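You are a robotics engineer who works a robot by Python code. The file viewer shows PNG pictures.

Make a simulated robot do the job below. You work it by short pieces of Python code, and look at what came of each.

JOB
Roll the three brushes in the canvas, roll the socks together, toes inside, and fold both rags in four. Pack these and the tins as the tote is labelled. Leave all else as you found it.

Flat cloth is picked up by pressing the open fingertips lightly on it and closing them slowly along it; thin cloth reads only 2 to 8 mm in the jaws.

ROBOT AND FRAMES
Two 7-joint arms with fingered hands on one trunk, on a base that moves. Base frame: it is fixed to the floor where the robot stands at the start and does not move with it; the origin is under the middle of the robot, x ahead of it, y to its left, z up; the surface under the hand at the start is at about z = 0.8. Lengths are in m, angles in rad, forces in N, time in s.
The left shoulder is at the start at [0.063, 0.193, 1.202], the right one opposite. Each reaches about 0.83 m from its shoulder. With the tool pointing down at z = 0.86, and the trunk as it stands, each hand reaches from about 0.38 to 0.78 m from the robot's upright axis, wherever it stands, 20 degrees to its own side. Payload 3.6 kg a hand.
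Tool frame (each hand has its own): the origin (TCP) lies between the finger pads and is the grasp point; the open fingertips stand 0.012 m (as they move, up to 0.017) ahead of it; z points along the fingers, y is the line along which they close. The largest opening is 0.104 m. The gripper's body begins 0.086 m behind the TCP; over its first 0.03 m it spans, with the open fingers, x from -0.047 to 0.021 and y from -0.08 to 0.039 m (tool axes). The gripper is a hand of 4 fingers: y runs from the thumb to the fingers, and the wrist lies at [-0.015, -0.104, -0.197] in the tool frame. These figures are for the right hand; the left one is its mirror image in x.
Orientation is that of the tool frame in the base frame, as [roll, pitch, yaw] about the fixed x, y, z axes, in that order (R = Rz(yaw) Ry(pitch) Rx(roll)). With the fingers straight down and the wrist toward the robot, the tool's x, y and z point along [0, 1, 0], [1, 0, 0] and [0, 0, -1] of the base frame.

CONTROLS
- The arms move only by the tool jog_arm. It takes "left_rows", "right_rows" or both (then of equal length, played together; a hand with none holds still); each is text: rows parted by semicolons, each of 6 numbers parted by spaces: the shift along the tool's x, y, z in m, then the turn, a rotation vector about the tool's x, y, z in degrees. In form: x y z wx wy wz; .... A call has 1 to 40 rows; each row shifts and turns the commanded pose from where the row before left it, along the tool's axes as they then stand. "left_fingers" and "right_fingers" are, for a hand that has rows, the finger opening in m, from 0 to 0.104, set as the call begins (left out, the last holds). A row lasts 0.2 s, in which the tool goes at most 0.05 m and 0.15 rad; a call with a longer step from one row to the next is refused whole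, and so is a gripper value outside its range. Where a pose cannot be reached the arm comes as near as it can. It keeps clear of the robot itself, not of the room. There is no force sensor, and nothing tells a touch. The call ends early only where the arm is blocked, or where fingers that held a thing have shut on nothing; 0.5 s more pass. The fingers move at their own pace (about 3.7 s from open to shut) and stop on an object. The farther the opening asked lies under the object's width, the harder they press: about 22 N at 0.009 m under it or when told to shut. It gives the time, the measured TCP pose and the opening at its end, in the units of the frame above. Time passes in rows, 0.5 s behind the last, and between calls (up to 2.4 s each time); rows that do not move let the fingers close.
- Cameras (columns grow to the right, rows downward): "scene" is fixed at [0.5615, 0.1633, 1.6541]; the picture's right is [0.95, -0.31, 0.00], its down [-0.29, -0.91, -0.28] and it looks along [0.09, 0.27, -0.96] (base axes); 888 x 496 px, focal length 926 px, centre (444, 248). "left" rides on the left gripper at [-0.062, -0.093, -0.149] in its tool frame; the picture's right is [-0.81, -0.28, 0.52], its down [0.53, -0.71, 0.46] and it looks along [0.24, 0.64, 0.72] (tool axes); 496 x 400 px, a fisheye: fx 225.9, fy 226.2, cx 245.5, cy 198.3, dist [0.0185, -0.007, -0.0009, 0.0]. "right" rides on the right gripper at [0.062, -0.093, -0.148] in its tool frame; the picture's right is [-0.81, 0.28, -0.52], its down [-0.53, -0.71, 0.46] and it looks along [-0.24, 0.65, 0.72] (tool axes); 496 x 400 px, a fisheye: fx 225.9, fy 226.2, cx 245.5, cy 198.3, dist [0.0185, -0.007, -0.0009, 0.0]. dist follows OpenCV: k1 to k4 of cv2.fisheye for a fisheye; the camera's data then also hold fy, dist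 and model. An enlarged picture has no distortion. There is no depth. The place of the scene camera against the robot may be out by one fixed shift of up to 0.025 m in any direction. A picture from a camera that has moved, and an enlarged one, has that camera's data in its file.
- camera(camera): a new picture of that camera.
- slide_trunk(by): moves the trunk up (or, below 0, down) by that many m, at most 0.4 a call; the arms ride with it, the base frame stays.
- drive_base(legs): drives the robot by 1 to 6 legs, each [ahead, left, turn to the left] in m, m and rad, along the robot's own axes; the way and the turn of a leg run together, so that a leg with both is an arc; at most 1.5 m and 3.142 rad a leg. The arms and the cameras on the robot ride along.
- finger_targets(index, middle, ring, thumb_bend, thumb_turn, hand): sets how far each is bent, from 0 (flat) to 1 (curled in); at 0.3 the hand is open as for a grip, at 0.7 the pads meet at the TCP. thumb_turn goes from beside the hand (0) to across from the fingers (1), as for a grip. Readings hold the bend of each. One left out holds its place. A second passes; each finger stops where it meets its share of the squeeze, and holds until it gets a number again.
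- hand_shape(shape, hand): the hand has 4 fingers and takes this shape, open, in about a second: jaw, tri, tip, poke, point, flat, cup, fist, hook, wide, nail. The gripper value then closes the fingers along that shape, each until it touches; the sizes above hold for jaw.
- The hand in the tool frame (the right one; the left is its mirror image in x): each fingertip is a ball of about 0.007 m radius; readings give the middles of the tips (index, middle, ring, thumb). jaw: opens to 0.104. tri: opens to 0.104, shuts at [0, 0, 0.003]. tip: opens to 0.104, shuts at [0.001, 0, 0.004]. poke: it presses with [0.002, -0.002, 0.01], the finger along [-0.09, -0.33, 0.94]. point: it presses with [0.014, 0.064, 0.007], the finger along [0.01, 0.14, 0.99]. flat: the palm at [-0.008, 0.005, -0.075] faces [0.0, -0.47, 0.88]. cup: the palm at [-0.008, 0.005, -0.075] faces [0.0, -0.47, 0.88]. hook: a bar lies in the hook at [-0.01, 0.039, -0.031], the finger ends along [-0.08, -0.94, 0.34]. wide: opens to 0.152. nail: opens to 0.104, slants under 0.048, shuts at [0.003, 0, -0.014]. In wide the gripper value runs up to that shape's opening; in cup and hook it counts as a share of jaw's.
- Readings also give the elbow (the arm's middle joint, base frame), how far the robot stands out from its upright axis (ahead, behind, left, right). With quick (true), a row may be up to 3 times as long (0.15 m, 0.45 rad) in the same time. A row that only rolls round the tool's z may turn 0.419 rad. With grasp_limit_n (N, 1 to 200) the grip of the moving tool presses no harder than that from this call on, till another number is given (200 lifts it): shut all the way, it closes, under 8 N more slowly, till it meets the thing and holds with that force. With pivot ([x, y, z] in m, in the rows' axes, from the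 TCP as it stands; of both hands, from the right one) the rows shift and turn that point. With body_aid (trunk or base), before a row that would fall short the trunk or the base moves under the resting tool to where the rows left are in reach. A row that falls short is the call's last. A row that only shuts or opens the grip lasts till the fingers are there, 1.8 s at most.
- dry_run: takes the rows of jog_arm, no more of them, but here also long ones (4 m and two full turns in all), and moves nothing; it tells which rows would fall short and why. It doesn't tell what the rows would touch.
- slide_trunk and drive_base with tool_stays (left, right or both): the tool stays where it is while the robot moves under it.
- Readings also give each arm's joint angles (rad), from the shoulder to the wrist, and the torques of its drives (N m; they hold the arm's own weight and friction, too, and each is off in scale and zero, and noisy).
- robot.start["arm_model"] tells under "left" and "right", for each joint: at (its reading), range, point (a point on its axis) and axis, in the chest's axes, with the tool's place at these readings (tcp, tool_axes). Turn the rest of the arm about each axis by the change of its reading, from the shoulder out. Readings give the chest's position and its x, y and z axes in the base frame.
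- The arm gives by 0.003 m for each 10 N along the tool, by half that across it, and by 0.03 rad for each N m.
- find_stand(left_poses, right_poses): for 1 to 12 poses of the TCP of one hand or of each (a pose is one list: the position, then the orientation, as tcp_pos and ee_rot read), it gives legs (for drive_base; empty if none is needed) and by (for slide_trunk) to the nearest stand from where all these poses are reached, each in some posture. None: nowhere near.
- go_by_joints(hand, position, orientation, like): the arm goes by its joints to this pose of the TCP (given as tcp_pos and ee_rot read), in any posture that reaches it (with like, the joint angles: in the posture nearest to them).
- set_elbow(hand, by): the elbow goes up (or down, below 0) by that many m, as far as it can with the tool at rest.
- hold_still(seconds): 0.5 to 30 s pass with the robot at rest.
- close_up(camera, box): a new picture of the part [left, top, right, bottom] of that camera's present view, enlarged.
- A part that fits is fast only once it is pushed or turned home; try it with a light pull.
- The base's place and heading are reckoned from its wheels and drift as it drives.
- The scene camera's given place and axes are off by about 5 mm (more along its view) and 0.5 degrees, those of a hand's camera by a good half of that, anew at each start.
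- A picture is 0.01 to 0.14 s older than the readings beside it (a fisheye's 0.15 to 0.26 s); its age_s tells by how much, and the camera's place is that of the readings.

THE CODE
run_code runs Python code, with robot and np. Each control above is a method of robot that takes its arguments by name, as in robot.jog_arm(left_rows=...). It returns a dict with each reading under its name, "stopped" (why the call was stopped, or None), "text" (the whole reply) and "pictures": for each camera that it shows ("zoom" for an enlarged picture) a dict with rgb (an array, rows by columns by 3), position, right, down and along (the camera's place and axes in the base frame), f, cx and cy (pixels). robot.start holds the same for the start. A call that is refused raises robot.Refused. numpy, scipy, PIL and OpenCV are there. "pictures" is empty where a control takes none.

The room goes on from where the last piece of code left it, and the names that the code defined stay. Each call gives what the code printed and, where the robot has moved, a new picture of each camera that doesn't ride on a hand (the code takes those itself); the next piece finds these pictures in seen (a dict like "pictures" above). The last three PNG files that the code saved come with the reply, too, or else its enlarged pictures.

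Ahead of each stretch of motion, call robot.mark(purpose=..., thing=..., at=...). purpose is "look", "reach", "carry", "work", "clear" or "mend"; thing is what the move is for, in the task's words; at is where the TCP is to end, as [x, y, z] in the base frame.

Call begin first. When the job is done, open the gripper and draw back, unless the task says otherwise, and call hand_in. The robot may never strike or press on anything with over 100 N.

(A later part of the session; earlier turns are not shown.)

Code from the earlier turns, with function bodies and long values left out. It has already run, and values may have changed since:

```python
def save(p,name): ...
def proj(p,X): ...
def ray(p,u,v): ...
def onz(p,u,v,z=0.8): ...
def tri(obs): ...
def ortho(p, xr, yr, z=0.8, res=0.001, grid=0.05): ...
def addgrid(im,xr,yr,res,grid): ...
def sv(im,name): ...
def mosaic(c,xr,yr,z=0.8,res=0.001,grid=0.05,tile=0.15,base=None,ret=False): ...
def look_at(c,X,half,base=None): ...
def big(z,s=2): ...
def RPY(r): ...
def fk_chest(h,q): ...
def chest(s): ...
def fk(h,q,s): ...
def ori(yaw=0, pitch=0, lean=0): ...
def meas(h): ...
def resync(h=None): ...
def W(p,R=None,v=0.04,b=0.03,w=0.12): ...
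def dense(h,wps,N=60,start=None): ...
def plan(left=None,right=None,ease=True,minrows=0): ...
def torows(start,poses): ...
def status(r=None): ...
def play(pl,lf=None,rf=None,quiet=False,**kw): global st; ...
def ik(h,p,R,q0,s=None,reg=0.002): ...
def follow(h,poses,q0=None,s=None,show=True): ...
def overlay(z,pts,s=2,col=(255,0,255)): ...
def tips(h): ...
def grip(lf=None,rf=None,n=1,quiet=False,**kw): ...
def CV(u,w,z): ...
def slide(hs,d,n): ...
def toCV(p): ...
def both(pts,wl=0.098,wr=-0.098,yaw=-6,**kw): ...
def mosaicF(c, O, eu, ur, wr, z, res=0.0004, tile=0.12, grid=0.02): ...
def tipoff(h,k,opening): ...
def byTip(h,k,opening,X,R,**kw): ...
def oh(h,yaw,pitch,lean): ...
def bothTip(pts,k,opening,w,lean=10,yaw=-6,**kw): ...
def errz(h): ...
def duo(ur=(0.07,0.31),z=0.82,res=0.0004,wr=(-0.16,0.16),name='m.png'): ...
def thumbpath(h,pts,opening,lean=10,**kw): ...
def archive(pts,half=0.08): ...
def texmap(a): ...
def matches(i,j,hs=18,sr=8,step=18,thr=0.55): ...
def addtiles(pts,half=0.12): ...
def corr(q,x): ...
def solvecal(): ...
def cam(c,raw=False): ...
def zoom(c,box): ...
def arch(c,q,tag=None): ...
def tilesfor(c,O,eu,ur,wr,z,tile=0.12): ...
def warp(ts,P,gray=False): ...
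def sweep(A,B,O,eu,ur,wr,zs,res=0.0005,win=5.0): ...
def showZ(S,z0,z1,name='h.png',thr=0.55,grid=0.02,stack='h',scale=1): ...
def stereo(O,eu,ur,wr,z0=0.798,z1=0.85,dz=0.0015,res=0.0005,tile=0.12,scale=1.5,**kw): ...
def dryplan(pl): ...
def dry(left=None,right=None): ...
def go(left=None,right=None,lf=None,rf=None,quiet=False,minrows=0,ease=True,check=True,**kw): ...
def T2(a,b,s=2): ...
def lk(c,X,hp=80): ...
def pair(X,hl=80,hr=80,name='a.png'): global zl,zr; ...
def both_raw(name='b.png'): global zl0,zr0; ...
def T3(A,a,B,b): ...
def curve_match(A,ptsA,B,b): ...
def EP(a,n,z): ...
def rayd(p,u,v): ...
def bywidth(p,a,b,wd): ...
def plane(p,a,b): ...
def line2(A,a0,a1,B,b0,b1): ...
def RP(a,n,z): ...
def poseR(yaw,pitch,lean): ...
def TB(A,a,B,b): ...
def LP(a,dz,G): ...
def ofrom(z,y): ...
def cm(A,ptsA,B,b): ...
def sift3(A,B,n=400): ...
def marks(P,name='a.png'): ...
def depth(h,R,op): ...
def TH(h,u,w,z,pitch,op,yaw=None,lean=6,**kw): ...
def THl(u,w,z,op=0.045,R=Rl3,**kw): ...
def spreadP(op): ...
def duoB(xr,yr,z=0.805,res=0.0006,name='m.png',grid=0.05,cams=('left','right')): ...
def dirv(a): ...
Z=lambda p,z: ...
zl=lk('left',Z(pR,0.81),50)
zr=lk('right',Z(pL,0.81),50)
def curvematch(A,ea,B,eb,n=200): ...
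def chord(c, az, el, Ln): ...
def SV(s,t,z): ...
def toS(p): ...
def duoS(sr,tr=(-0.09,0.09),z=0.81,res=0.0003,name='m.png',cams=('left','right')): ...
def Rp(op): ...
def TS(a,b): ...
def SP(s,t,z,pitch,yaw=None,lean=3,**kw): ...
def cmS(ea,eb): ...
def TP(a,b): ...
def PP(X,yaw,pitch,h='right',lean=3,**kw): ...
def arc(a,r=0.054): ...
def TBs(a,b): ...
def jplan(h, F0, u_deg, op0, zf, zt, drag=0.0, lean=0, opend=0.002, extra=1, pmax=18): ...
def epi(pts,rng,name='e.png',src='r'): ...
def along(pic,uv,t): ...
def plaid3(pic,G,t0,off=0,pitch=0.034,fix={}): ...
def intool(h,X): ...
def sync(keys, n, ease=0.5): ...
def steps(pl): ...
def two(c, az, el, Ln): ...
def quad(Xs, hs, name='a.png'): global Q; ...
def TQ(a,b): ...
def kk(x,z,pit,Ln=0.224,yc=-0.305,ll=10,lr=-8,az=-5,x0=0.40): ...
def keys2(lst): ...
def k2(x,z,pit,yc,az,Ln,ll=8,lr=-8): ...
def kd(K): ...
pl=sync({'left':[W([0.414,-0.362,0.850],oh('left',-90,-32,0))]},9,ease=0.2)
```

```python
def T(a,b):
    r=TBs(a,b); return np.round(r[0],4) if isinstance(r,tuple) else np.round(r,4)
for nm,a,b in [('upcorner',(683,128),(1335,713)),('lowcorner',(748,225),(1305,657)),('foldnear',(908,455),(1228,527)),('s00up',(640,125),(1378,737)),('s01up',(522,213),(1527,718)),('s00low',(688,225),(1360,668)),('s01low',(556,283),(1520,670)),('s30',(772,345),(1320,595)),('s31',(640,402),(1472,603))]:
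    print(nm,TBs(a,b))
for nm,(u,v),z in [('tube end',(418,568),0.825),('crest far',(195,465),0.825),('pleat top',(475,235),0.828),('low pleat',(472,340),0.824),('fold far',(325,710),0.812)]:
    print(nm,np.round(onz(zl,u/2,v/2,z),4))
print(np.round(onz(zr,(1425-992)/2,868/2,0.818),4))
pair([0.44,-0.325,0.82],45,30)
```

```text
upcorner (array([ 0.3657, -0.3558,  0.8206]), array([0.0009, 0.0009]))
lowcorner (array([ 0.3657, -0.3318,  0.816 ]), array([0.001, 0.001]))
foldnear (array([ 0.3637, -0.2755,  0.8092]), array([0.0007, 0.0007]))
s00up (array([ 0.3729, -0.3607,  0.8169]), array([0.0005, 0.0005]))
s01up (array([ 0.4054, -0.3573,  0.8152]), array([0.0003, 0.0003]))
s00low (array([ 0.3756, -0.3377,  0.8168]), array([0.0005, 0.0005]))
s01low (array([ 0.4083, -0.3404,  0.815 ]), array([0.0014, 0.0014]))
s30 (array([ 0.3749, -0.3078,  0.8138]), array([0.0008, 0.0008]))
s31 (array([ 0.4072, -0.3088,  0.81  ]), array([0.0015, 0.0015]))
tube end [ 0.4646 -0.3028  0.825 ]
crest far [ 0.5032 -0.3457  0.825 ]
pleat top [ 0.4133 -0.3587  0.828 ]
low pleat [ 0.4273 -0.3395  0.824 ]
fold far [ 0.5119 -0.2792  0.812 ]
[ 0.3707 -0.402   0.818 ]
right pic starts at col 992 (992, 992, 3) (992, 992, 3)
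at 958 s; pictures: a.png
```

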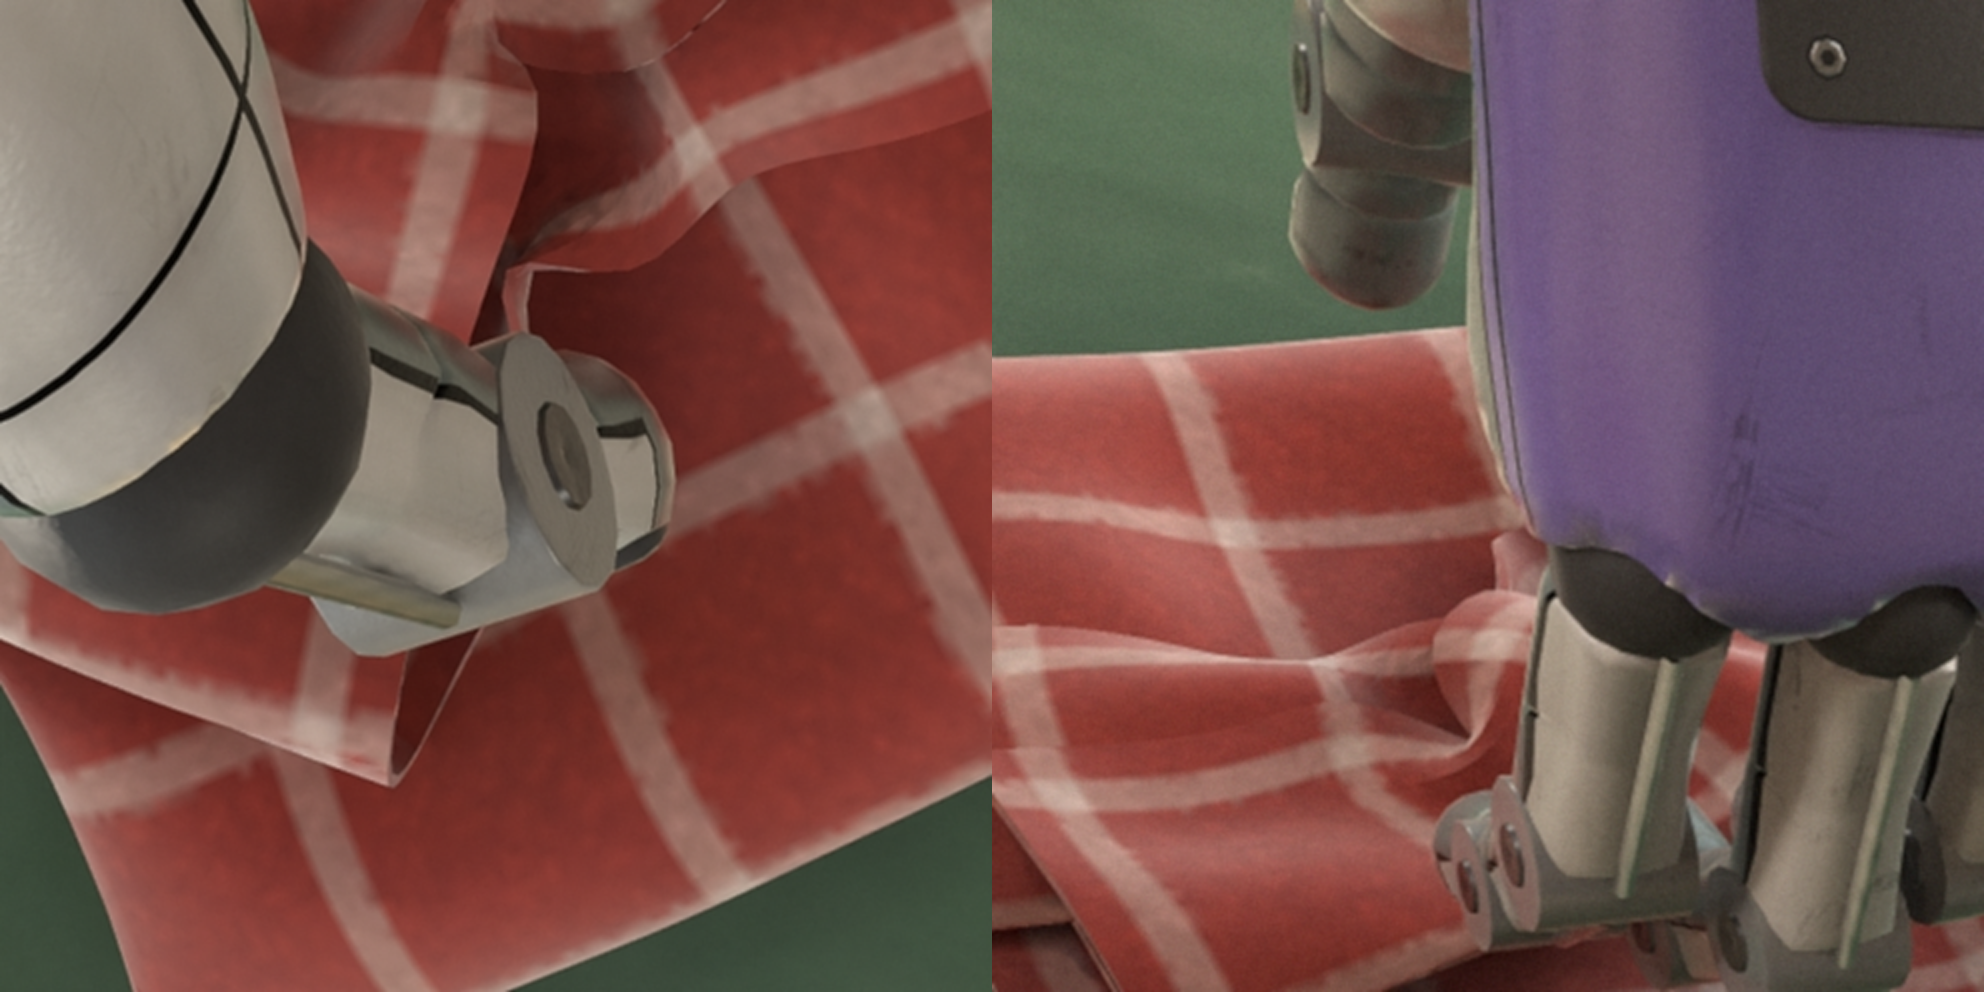

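```python
print(TBs((510,272),(1497,537)))
print(TBs((695,150),(1322,662)))
print(TBs((873,418),(1235,528)))
print(TBs((530,90),(1490,592)))
for z in (0.808,0.815,0.822,0.83):
    print(z,np.round(onz(zl,510/2,272/2,z),4),np.round(onz(zl,395/2,783/2,z),4),np.round(onz(zl,478/2,632/2,z),4),np.round(onz(zl,640/2,268/2,z),4))
print({k:np.round(v,4) for k,v in tips('left').items()} if isinstance(tips('left'),dict) else tips('left'))
```

```text
(array([ 0.4257, -0.3412,  0.8337]), array([0.0021, 0.0021]))
(array([ 0.4075, -0.3406,  0.8159]), array([0.0008, 0.0008]))
(array([ 0.4074, -0.3089,  0.8108]), array([0.0009, 0.0009]))
(array([ 0.4168, -0.3553,  0.8371]), array([0.0049, 0.0049]))
0.808 [ 0.4331 -0.338   0.808 ] [ 0.4739 -0.2972  0.808 ] [ 0.4567 -0.3071  0.808 ] [ 0.4204 -0.332   0.808 ]
0.815 [ 0.4305 -0.3389  0.815 ] [ 0.47   -0.2993  0.815 ] [ 0.4533 -0.3089  0.815 ] [ 0.4182 -0.333   0.815 ]
0.822 [ 0.4279 -0.3397  0.822 ] [ 0.4661 -0.3015  0.822 ] [ 0.45   -0.3107  0.822 ] [ 0.416 -0.334  0.822]
0.83 [ 0.4249 -0.3406  0.83  ] [ 0.4616 -0.3039  0.83  ] [ 0.4461 -0.3128  0.83  ] [ 0.4135 -0.3352  0.83  ]
[[ 0.41004436 -0.38961255  0.82782834]
 [ 0.42624552 -0.38905209  0.82820052]
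 [ 0.44204075 -0.39145276  0.8308458 ]
 [ 0.4157655  -0.32904788  0.86656489]]
at 958 s; pictures: none, as the robot has not moved
```

```python
robot.mark(purpose='reach',thing='red rag, turned-back flap',at=[0.433,-0.33,0.845])
R1=oh('left',-85,40,0)
pl=sync({'left':[byTip('left','thumb',0.05,[0.425,-0.312,0.858],oh('left',-88,0,0)),byTip('left','thumb',0.05,[0.431,-0.305,0.826],R1)]},13,ease=0.5)
if dryplan(pl):
    try: play(pl,lf=0.05)
    except Exception as e: print(e)
print(np.round(tips('left'),4))
pair([0.44,-0.335,0.82],65,45)
```

```text
left: p=[ 0.4339 -0.3276  0.849 ] err=[ 0.9  0.3 -0.2]mm 0.3deg open=0.0504 q=[ 1.12  0.75 -1.01  1.32  2.48 -0.89 -1.71]
right: p=[ 0.4205 -0.5902  0.9193] err=[ 0.5 -0.2 -0.7]mm 0.3deg open=0.0304 q=[ 2.08  1.05 -1.98  1.73  1.95 -0.52 -0.31]
t 961.0 stopped None chest [-0.0375, -0.3608, 1.2105] base [-0.081, -0.3565, -0.098]
[[ 0.4305 -0.3545  0.8664]
 [ 0.447  -0.3539  0.867 ]
 [ 0.463  -0.351   0.8697]
 [ 0.4319 -0.3048  0.8256]]
right pic starts at col 992 (992, 992, 3) (992, 992, 3)
at 961 s; pictures: scene, a.png
```

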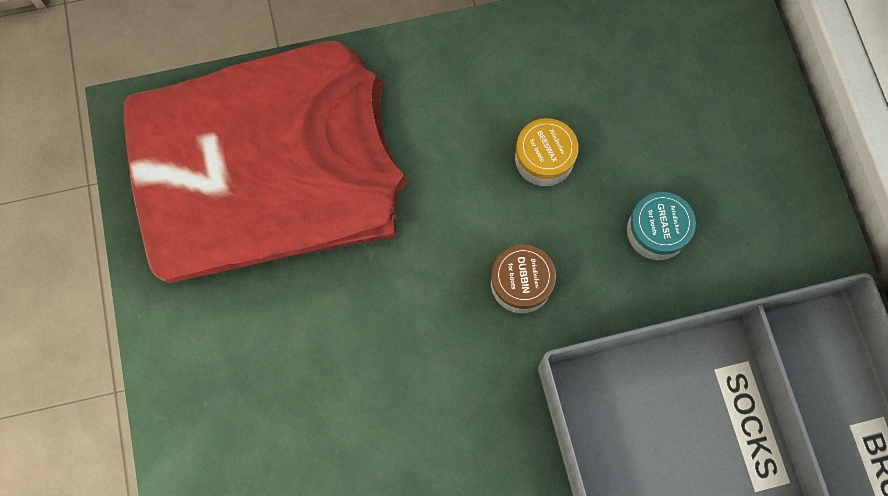

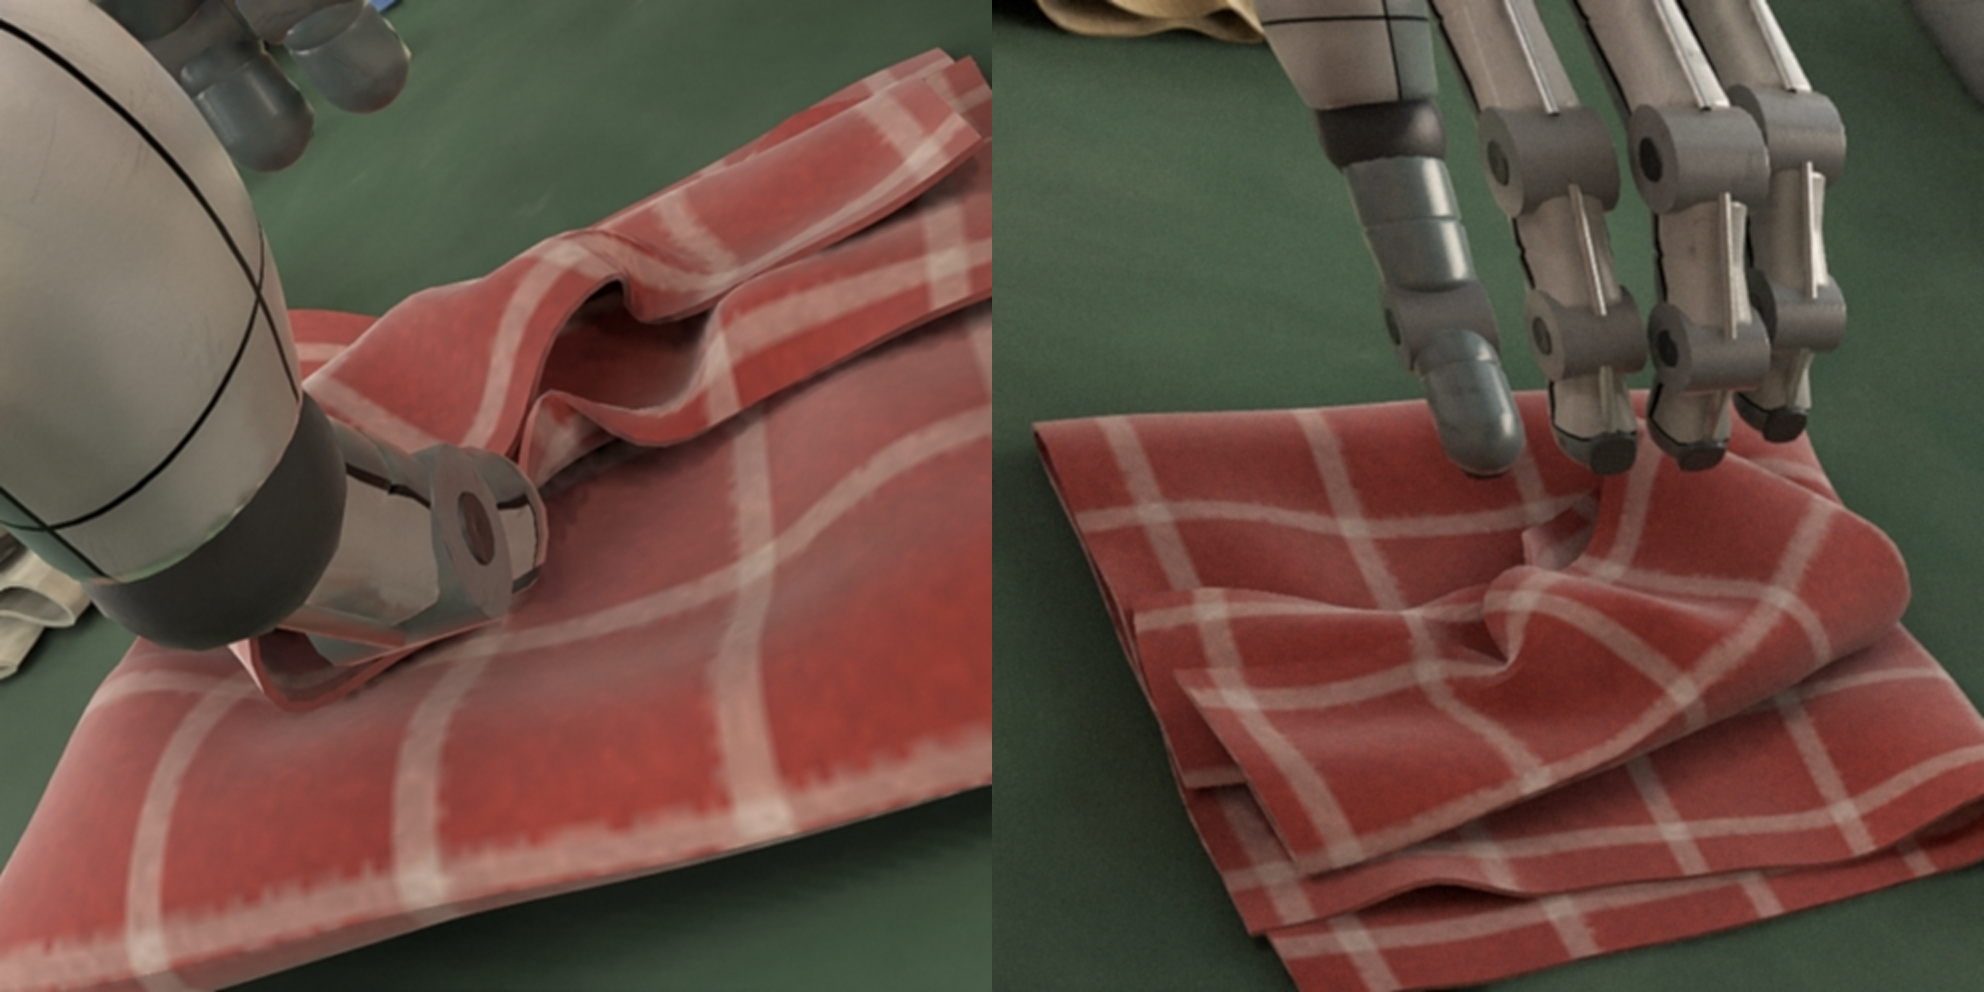

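```python
print('lowtip',TBs((548,392),(1527,533)))
print('uptip',TBs((603,283),(1530,568)))
print('s31',TBs((752,572),(1350,525)))
print('s32',TBs((475,640),(1540,512)))
print('s(0,3)up',TBs((462,452),(1618,577)))
print('s01low',TBs((718,350),(1412,610)))
for z in (0.81,0.82,0.83): print(z,np.round(onz(zl,290/2,710/2,z),4),np.round(onz(zl,660/2,445/2,z),4),np.round(onz(zr,(1605-992)/2,485/2,z),4))
```

```text
lowtip (array([ 0.4294, -0.3318,  0.824 ]), array([0.0031, 0.0031]))
uptip (array([ 0.4221, -0.3475,  0.8278]), array([0.0053, 0.0053]))
s31 (array([ 0.4085, -0.3046,  0.8071]), array([0.0006, 0.0006]))
s32 (array([ 0.4433, -0.3079,  0.8108]), array([0.0007, 0.0007]))
s(0,3)up (array([ 0.4464, -0.338 ,  0.818 ]), array([0.0016, 0.0016]))
s01low (array([ 0.408 , -0.3386,  0.8143]), array([0.0013, 0.0013]))
0.81 [ 0.4721 -0.3107  0.81  ] [ 0.4179 -0.3304  0.81  ] [ 0.461  -0.2984  0.81  ]
0.82 [ 0.4598 -0.2957  0.82  ] [ 0.4114 -0.3133  0.82  ] [ 0.4554 -0.311   0.82  ]
0.83 [ 0.4476 -0.2806  0.83  ] [ 0.4048 -0.2962  0.83  ] [ 0.4497 -0.3236  0.83  ]
at 961 s; pictures: none, as the robot has not moved
```

```python
robot.mark(purpose='reach',thing='red rag, turned-back flap',at=[0.433,-0.37,0.84])
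pl=sync({'left':[byTip('left','thumb',0.05,[0.431,-0.318,0.8172],R1),byTip('left','thumb',0.05,[0.431,-0.333,0.8165],R1),byTip('left','thumb',0.05,[0.431,-0.350,0.8172],R1)]},8,ease=0.3)
if dryplan(pl):
    try: play(pl)
    except Exception as e: print(e)
print(np.round(tips('left'),4))
pair([0.44,-0.35,0.82],65,45)
```

```text
left: p=[ 0.4344 -0.373   0.8398] err=[ 1.4 -0.1 -0.6]mm 0.4deg open=0.0504 q=[ 1.13  0.65 -1.03  1.3   2.41 -0.82 -1.68]
right: p=[ 0.4205 -0.5903  0.9192] err=[ 0.5 -0.3 -0.8]mm 0.3deg open=0.0304 q=[ 2.08  1.05 -1.98  1.73  1.95 -0.52 -0.31]
t 962.8 stopped None chest [-0.0376, -0.3609, 1.2105] base [-0.081, -0.3565, -0.098]
[[ 0.431  -0.4     0.8571]
 [ 0.4475 -0.3994  0.8578]
 [ 0.4635 -0.3964  0.8604]
 [ 0.4324 -0.3501  0.8165]]
right pic starts at col 992 (992, 992, 3) (992, 992, 3)
at 963 s; pictures: scene, a.png
```

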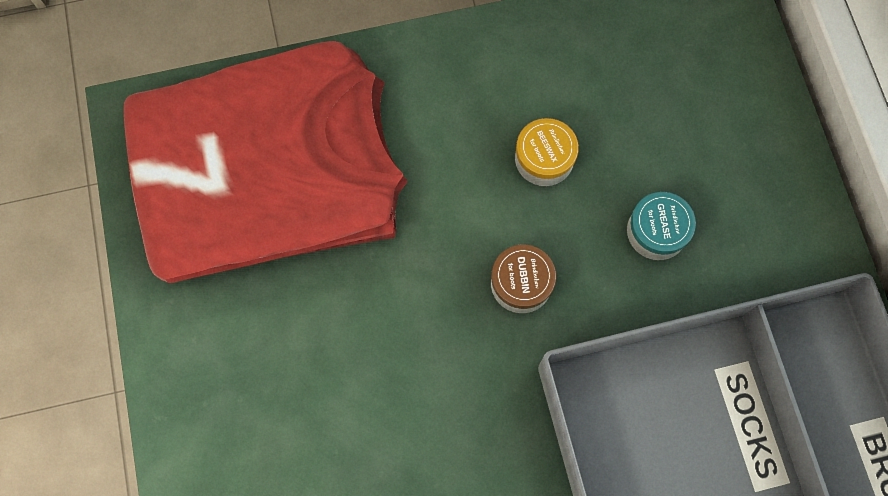

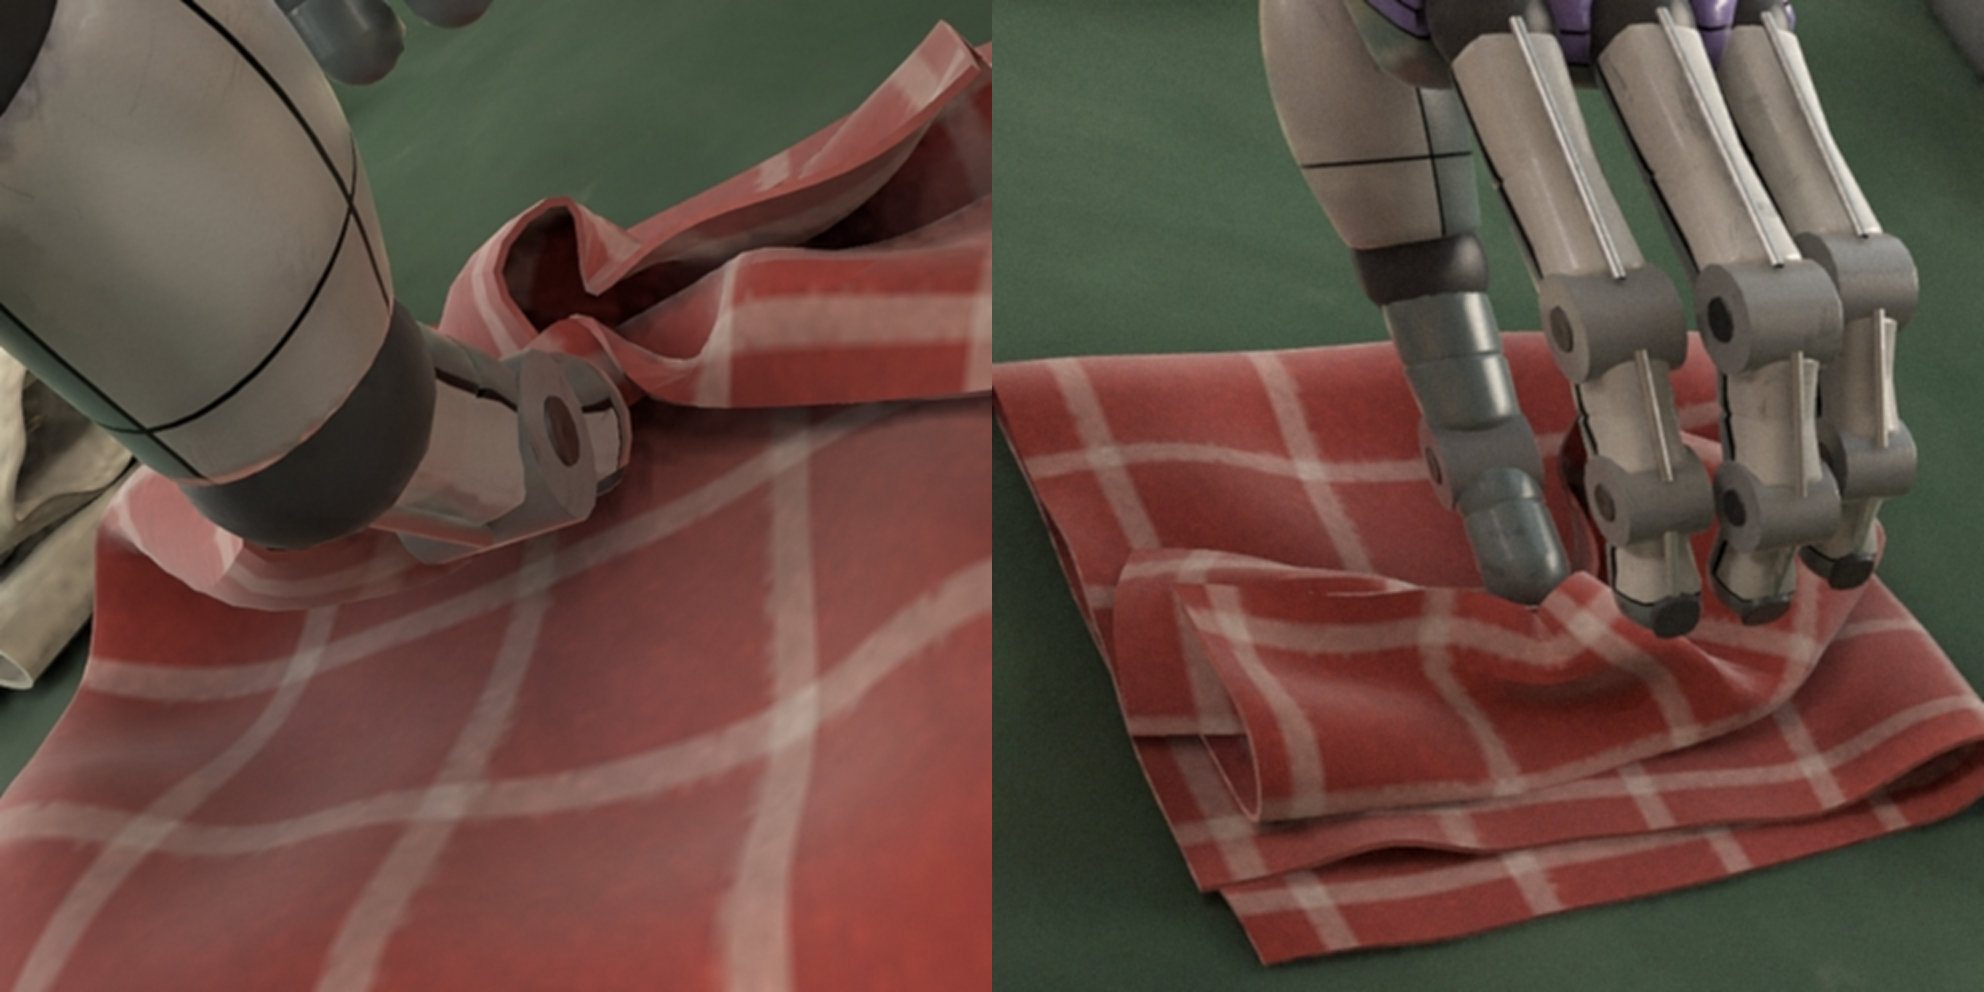

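```python
robot.mark(purpose='work',thing='red rag, turned-back flap',at=[0.438,-0.392,0.84])
pl=sync({'left':[byTip('left','thumb',0.05,[0.435,-0.369,0.8172],R1)]},4,ease=0.3)
if dryplan(pl):
    try: play(pl)
    except Exception as e: print(e)
print(np.round(tips('left'),4))
pair([0.44,-0.365,0.82],70,45)
```

```text
left: p=[ 0.4382 -0.3914  0.8402] err=[ 1.2  0.5 -0.2]mm 0.4deg open=0.0504 q=[ 1.16  0.61 -1.06  1.28  2.4  -0.79 -1.67]
right: p=[ 0.4204 -0.5902  0.9195] err=[ 0.4 -0.2 -0.5]mm 0.3deg open=0.0304 q=[ 2.07  1.04 -1.98  1.73  1.95 -0.52 -0.31]
t 964.2 stopped None chest [-0.0379, -0.3607, 1.2114] base [-0.081, -0.3565, -0.098]
[[ 0.4348 -0.4184  0.8575]
 [ 0.4513 -0.4178  0.8582]
 [ 0.4673 -0.4148  0.8608]
 [ 0.4362 -0.3685  0.8169]]
right pic starts at col 992 (992, 992, 3) (992, 992, 3)
at 964 s; pictures: scene, a.png
```

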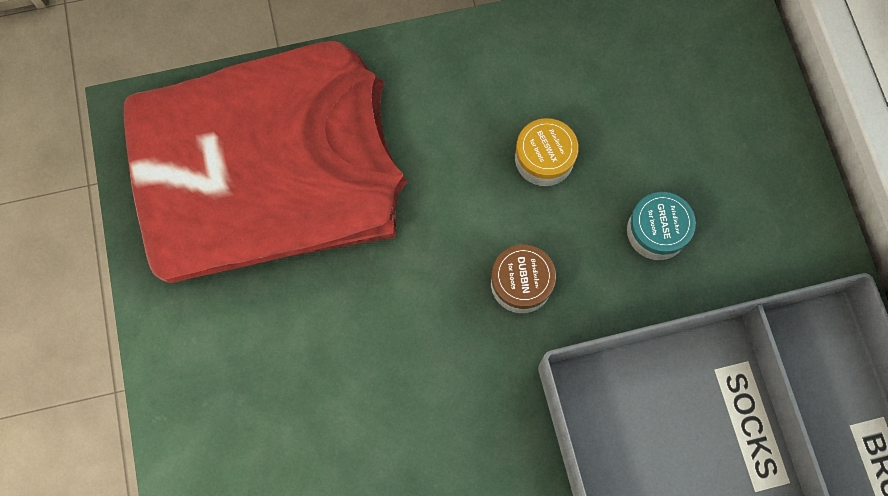

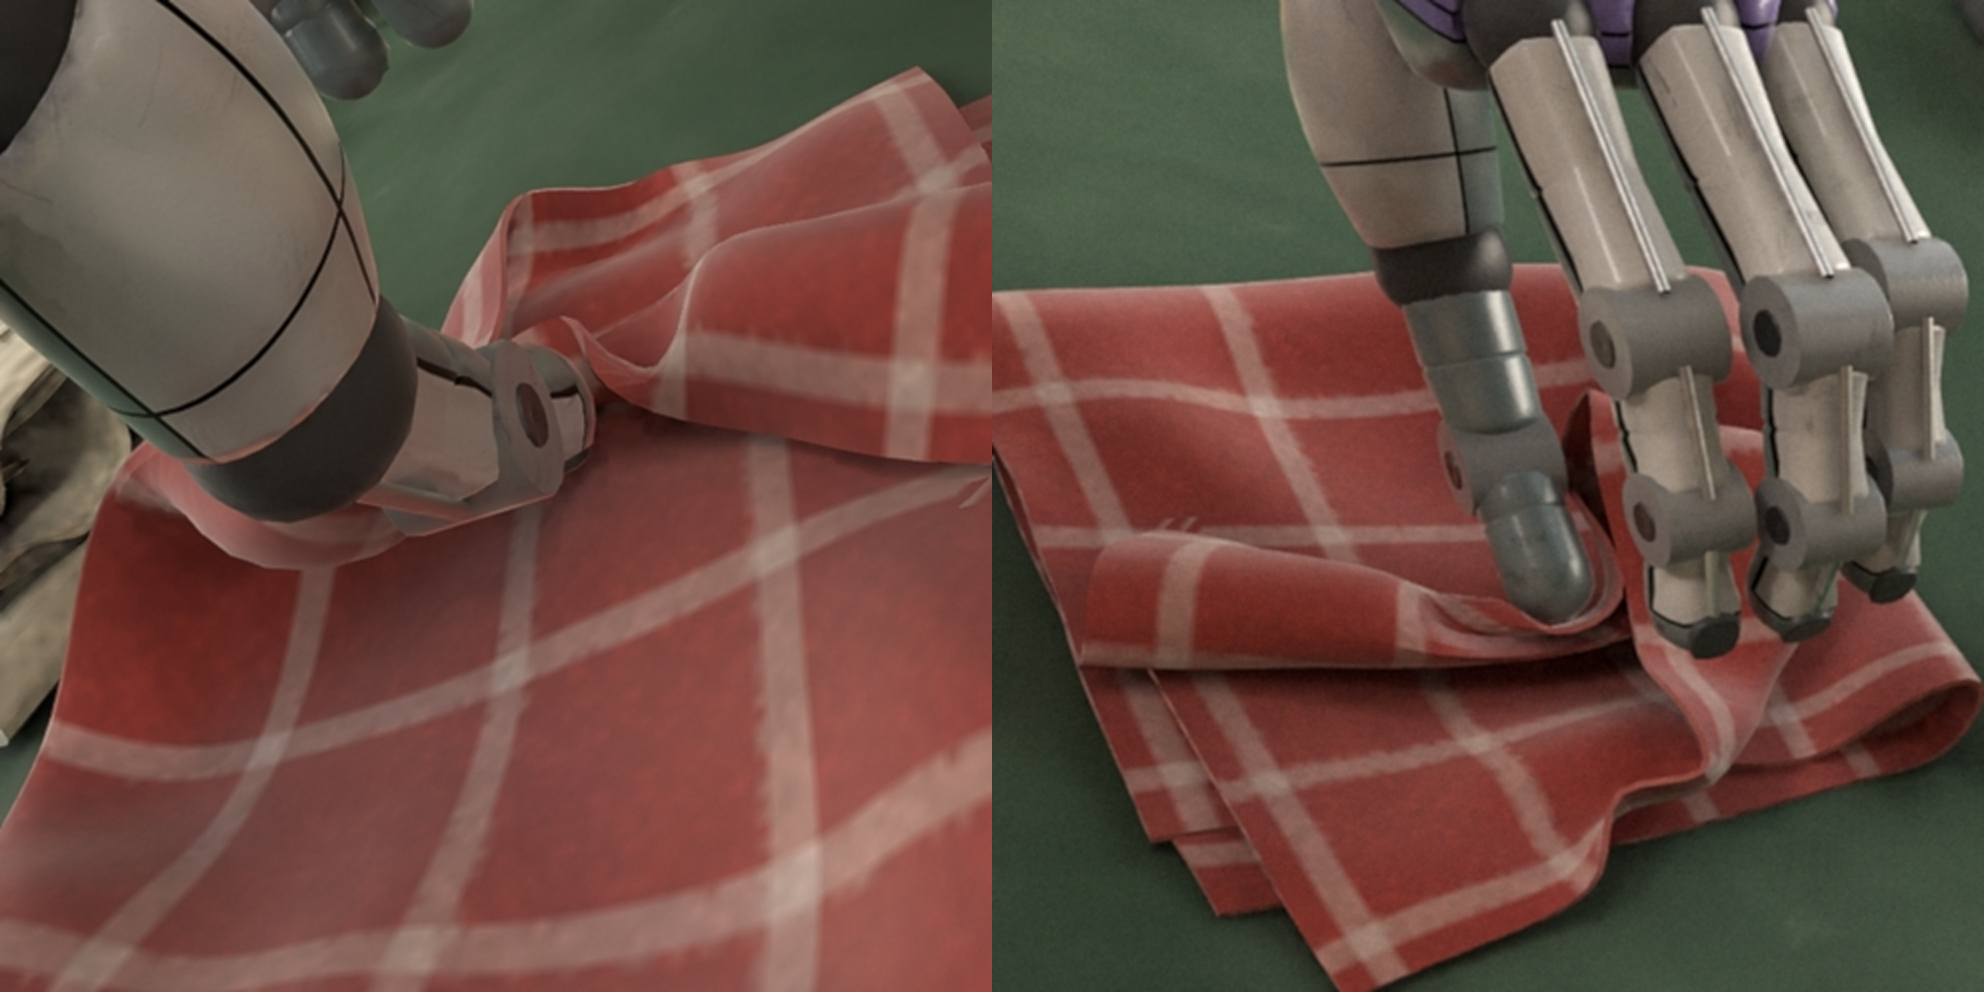

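```python
robot.mark(purpose='work',thing='red rag, turned-back flap',at=[0.446,-0.425,0.845])
pl=sync({'left':[byTip('left','thumb',0.05,[0.439,-0.386,0.8205],R1),byTip('left','thumb',0.05,[0.443,-0.402,0.8225],R1)]},6,ease=0.3)
if dryplan(pl):
    try: play(pl)
    except Exception as e: print(e)
print(np.round(tips('left'),4))
pair([0.44,-0.385,0.82],80,55)
```

```text
left: p=[ 0.4468 -0.4244  0.8446] err=[ 1.8  0.5 -1.1]mm 0.4deg open=0.0504 q=[ 1.19  0.53 -1.07  1.23  2.36 -0.76 -1.63]
right: p=[ 0.4205 -0.5903  0.9193] err=[ 0.5 -0.3 -0.7]mm 0.3deg open=0.0304 q=[ 2.07  1.04 -1.98  1.73  1.95 -0.52 -0.31]
t 965.8 stopped None chest [-0.0378, -0.3609, 1.2113] base [-0.081, -0.3565, -0.098]
[[ 0.4434 -0.4514  0.8619]
 [ 0.4599 -0.4508  0.8625]
 [ 0.4759 -0.4478  0.8652]
 [ 0.4448 -0.4015  0.8213]]
right pic starts at col 992 (992, 992, 3) (992, 992, 3)
at 966 s; pictures: scene, a.png
```

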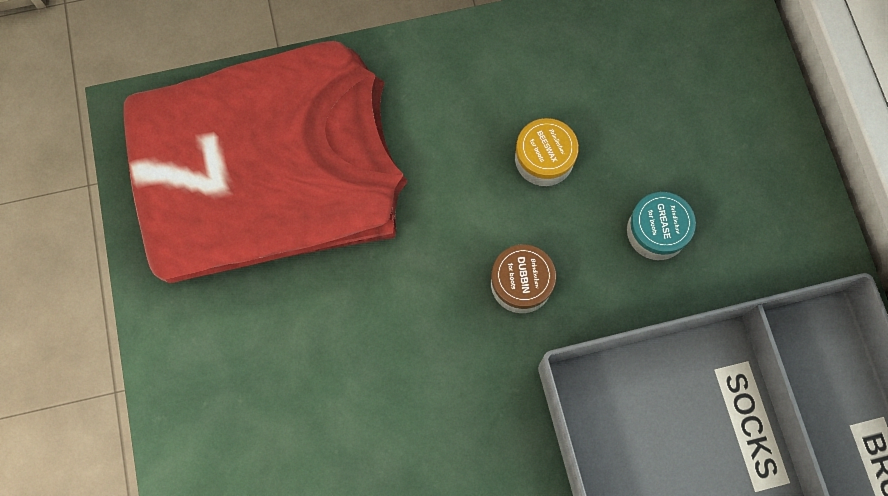

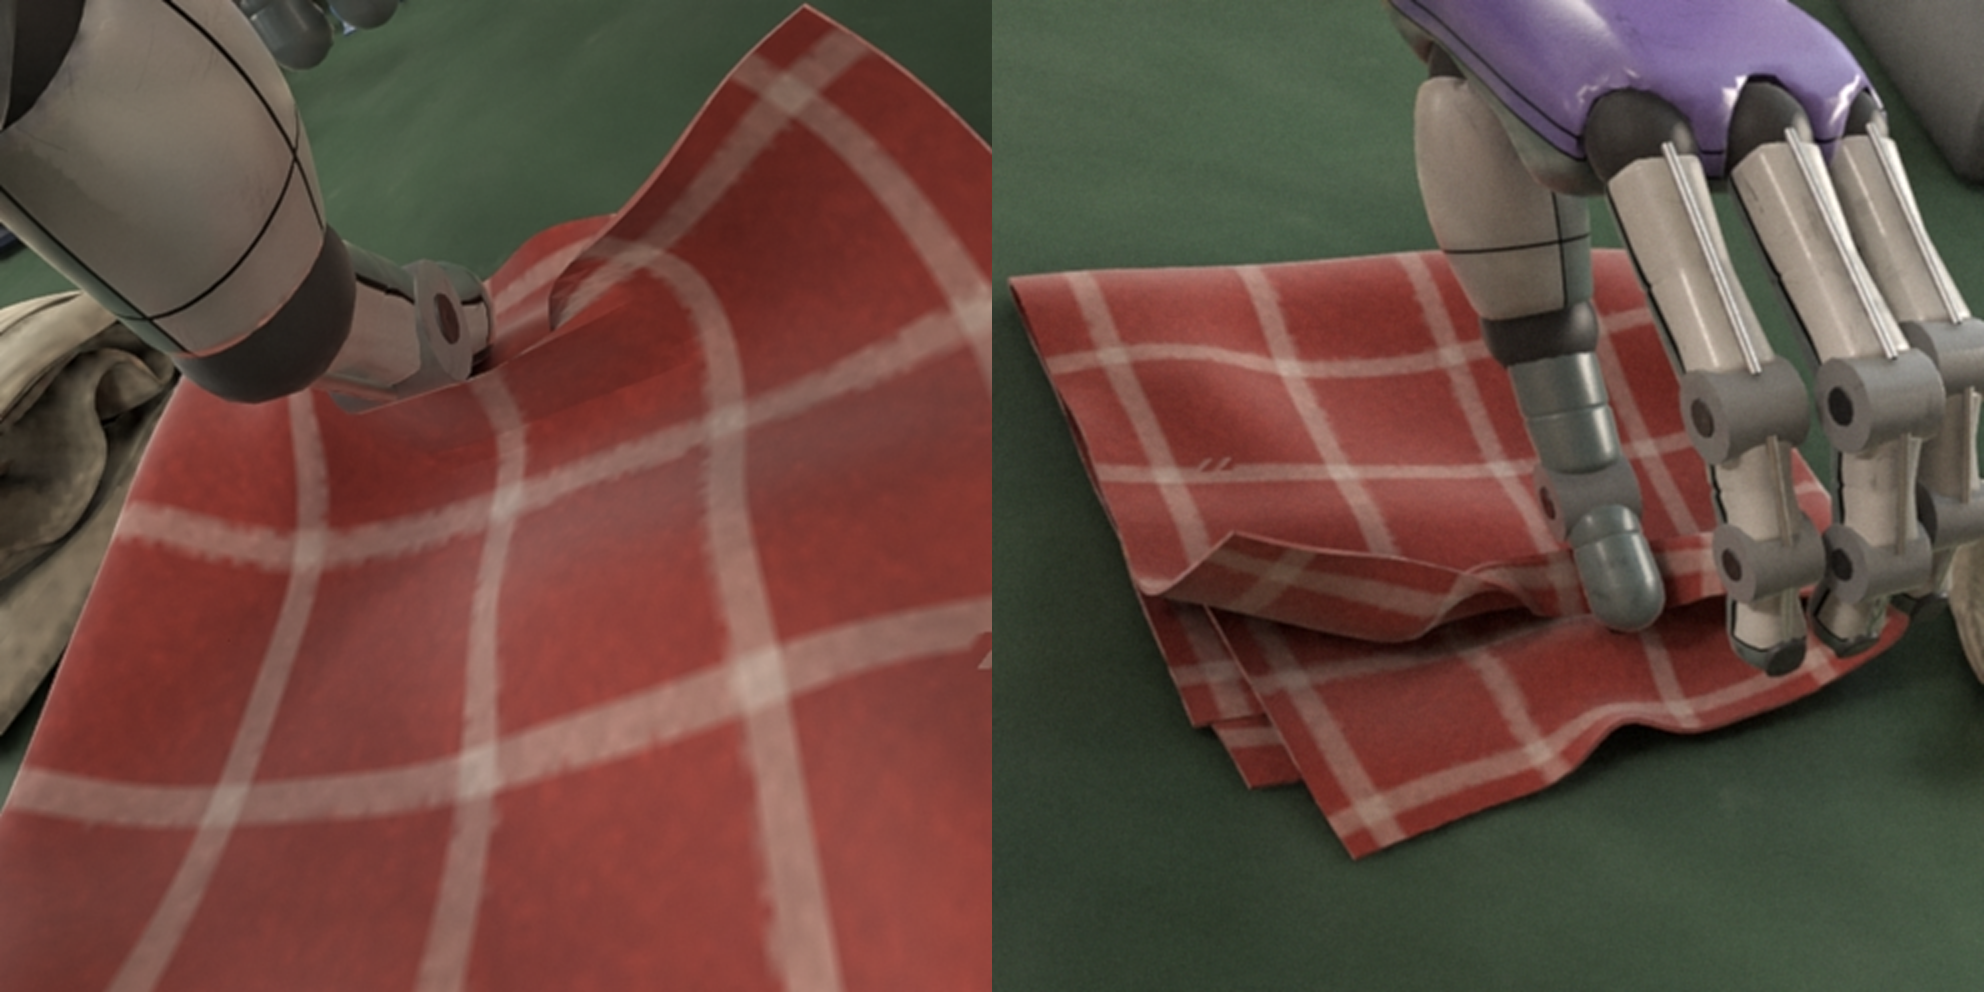

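```python
robot.mark(purpose='clear',thing='red rag',at=[0.44,-0.41,0.90])
pl=sync({'left':[byTip('left','thumb',0.05,[0.443,-0.414,0.838],oh('left',-85,34,0)),byTip('left','thumb',0.05,[0.435,-0.40,0.885],oh('left',-85,15,0))]},7,ease=0.5)
if dryplan(pl):
    try: play(pl)
    except Exception as e: print(e)
pair([0.44,-0.375,0.81],80,60)
```

```text
left: p=[ 0.4389 -0.4306  0.8958] err=[ 1.2 -0.1 -0.5]mm 0.4deg open=0.0504 q=[ 1.73  0.59 -1.62  1.52  1.97 -0.58 -0.81]
right: p=[ 0.4204 -0.5902  0.9193] err=[ 0.4 -0.2 -0.7]mm 0.3deg open=0.0304 q=[ 2.07  1.04 -1.98  1.73  1.95 -0.52 -0.31]
t 968.0 stopped None chest [-0.0379, -0.3608, 1.2113] base [-0.081, -0.3565, -0.098]
right pic starts at col 992 (992, 992, 3) (992, 992, 3)
at 968 s; pictures: scene, a.png
```

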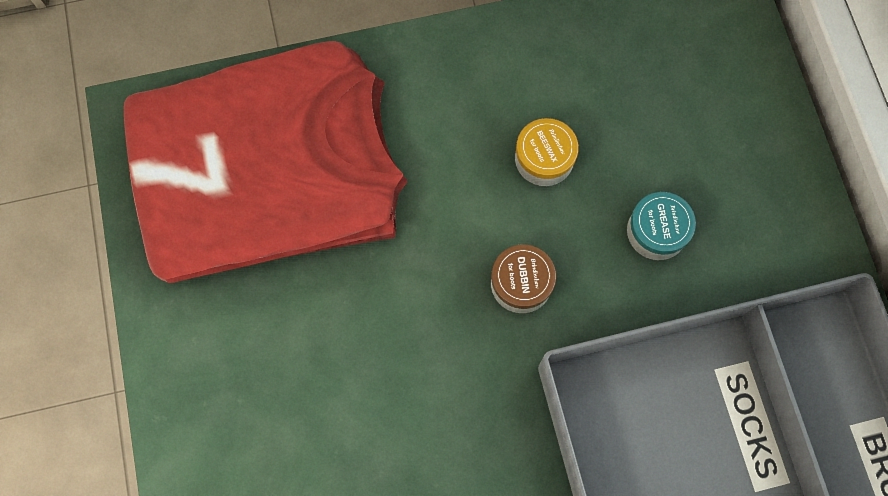

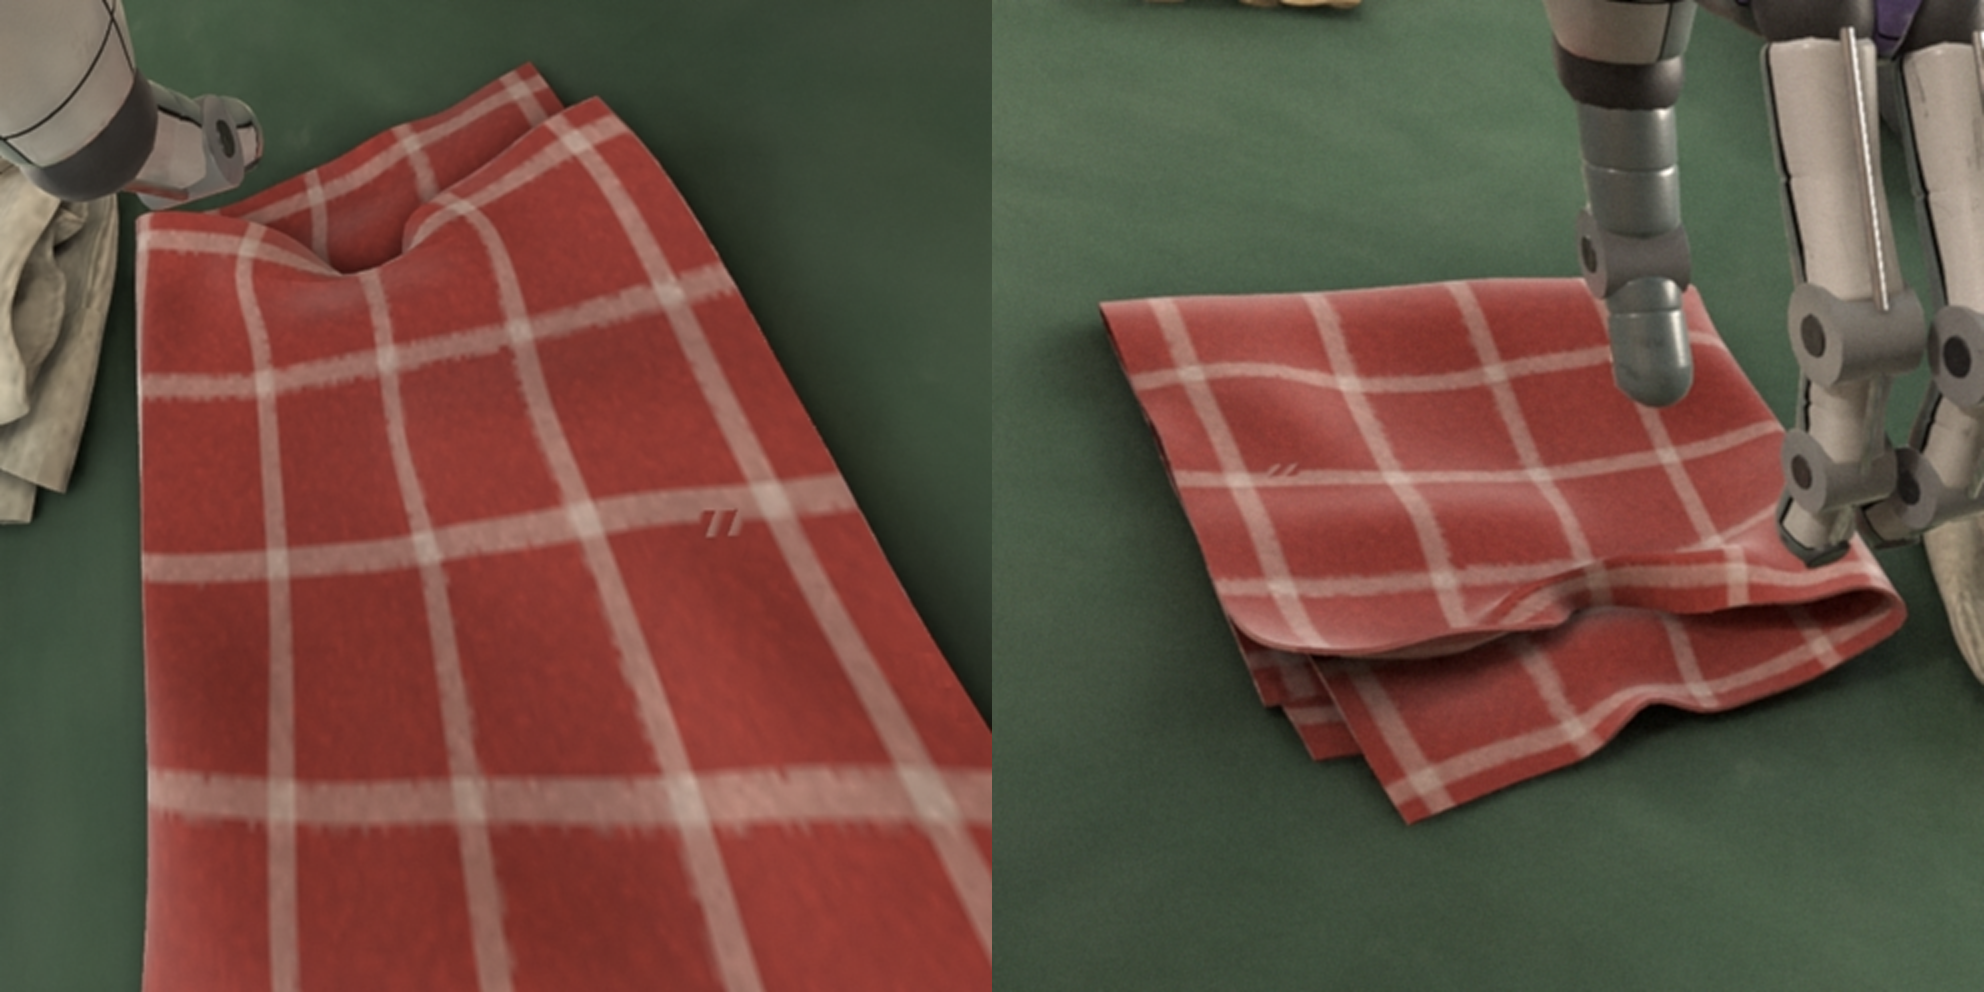

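```python
print('L3 corner',TBs((530,63),(1410,823)))
print('L4 s00',TBs((575,140),(1325,655)))
print('L3 s00',TBs((517,90),(1425,778)))
print('L4 s10',TBs((670,295),(1278,585)))
print('L4 s12',TBs((385,358),(1585,572)))
print('L4 s30',TBs((932,800),(1188,372)))
print('L4 s33',TBs((282,803),(1625,352)))
print('tube corner',TBs((140,215),(1890,595)))
for nm,(u,v),z in [('L1',(1315,760),0.803),('L2',(1265,707),0.805),('foldnear',(1102,303),0.809)]: print(nm,np.round(onz(zr,(u-992)/2,v/2,z),4))
both_raw()
```

```text
L3 corner (array([ 0.3788, -0.4387,  0.8038]), array([0.0007, 0.0007]))
L4 s00 (array([ 0.3749, -0.4051,  0.8211]), array([0.0009, 0.0009]))
L3 s00 (array([ 0.3847, -0.4306,  0.8071]), array([0.0004, 0.0004]))
L4 s10 (array([ 0.3738, -0.3733,  0.8102]), array([0.0002, 0.0002]))
L4 s12 (array([ 0.4405, -0.3779,  0.8067]), array([0.0003, 0.0003]))
L4 s30 (array([ 0.3745, -0.3057,  0.8136]), array([0.0003, 0.0003]))
L4 s33 (array([ 0.4769, -0.3104,  0.8187]), array([0.0002, 0.0002]))
tube corner (array([ 0.4965, -0.4228,  0.832 ]), array([0.0002, 0.0002]))
L1 [ 0.3681 -0.4172  0.803 ]
L2 [ 0.3631 -0.4025  0.805 ]
foldnear [ 0.365  -0.2737  0.809 ]
at 968 s; pictures: b.png
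```

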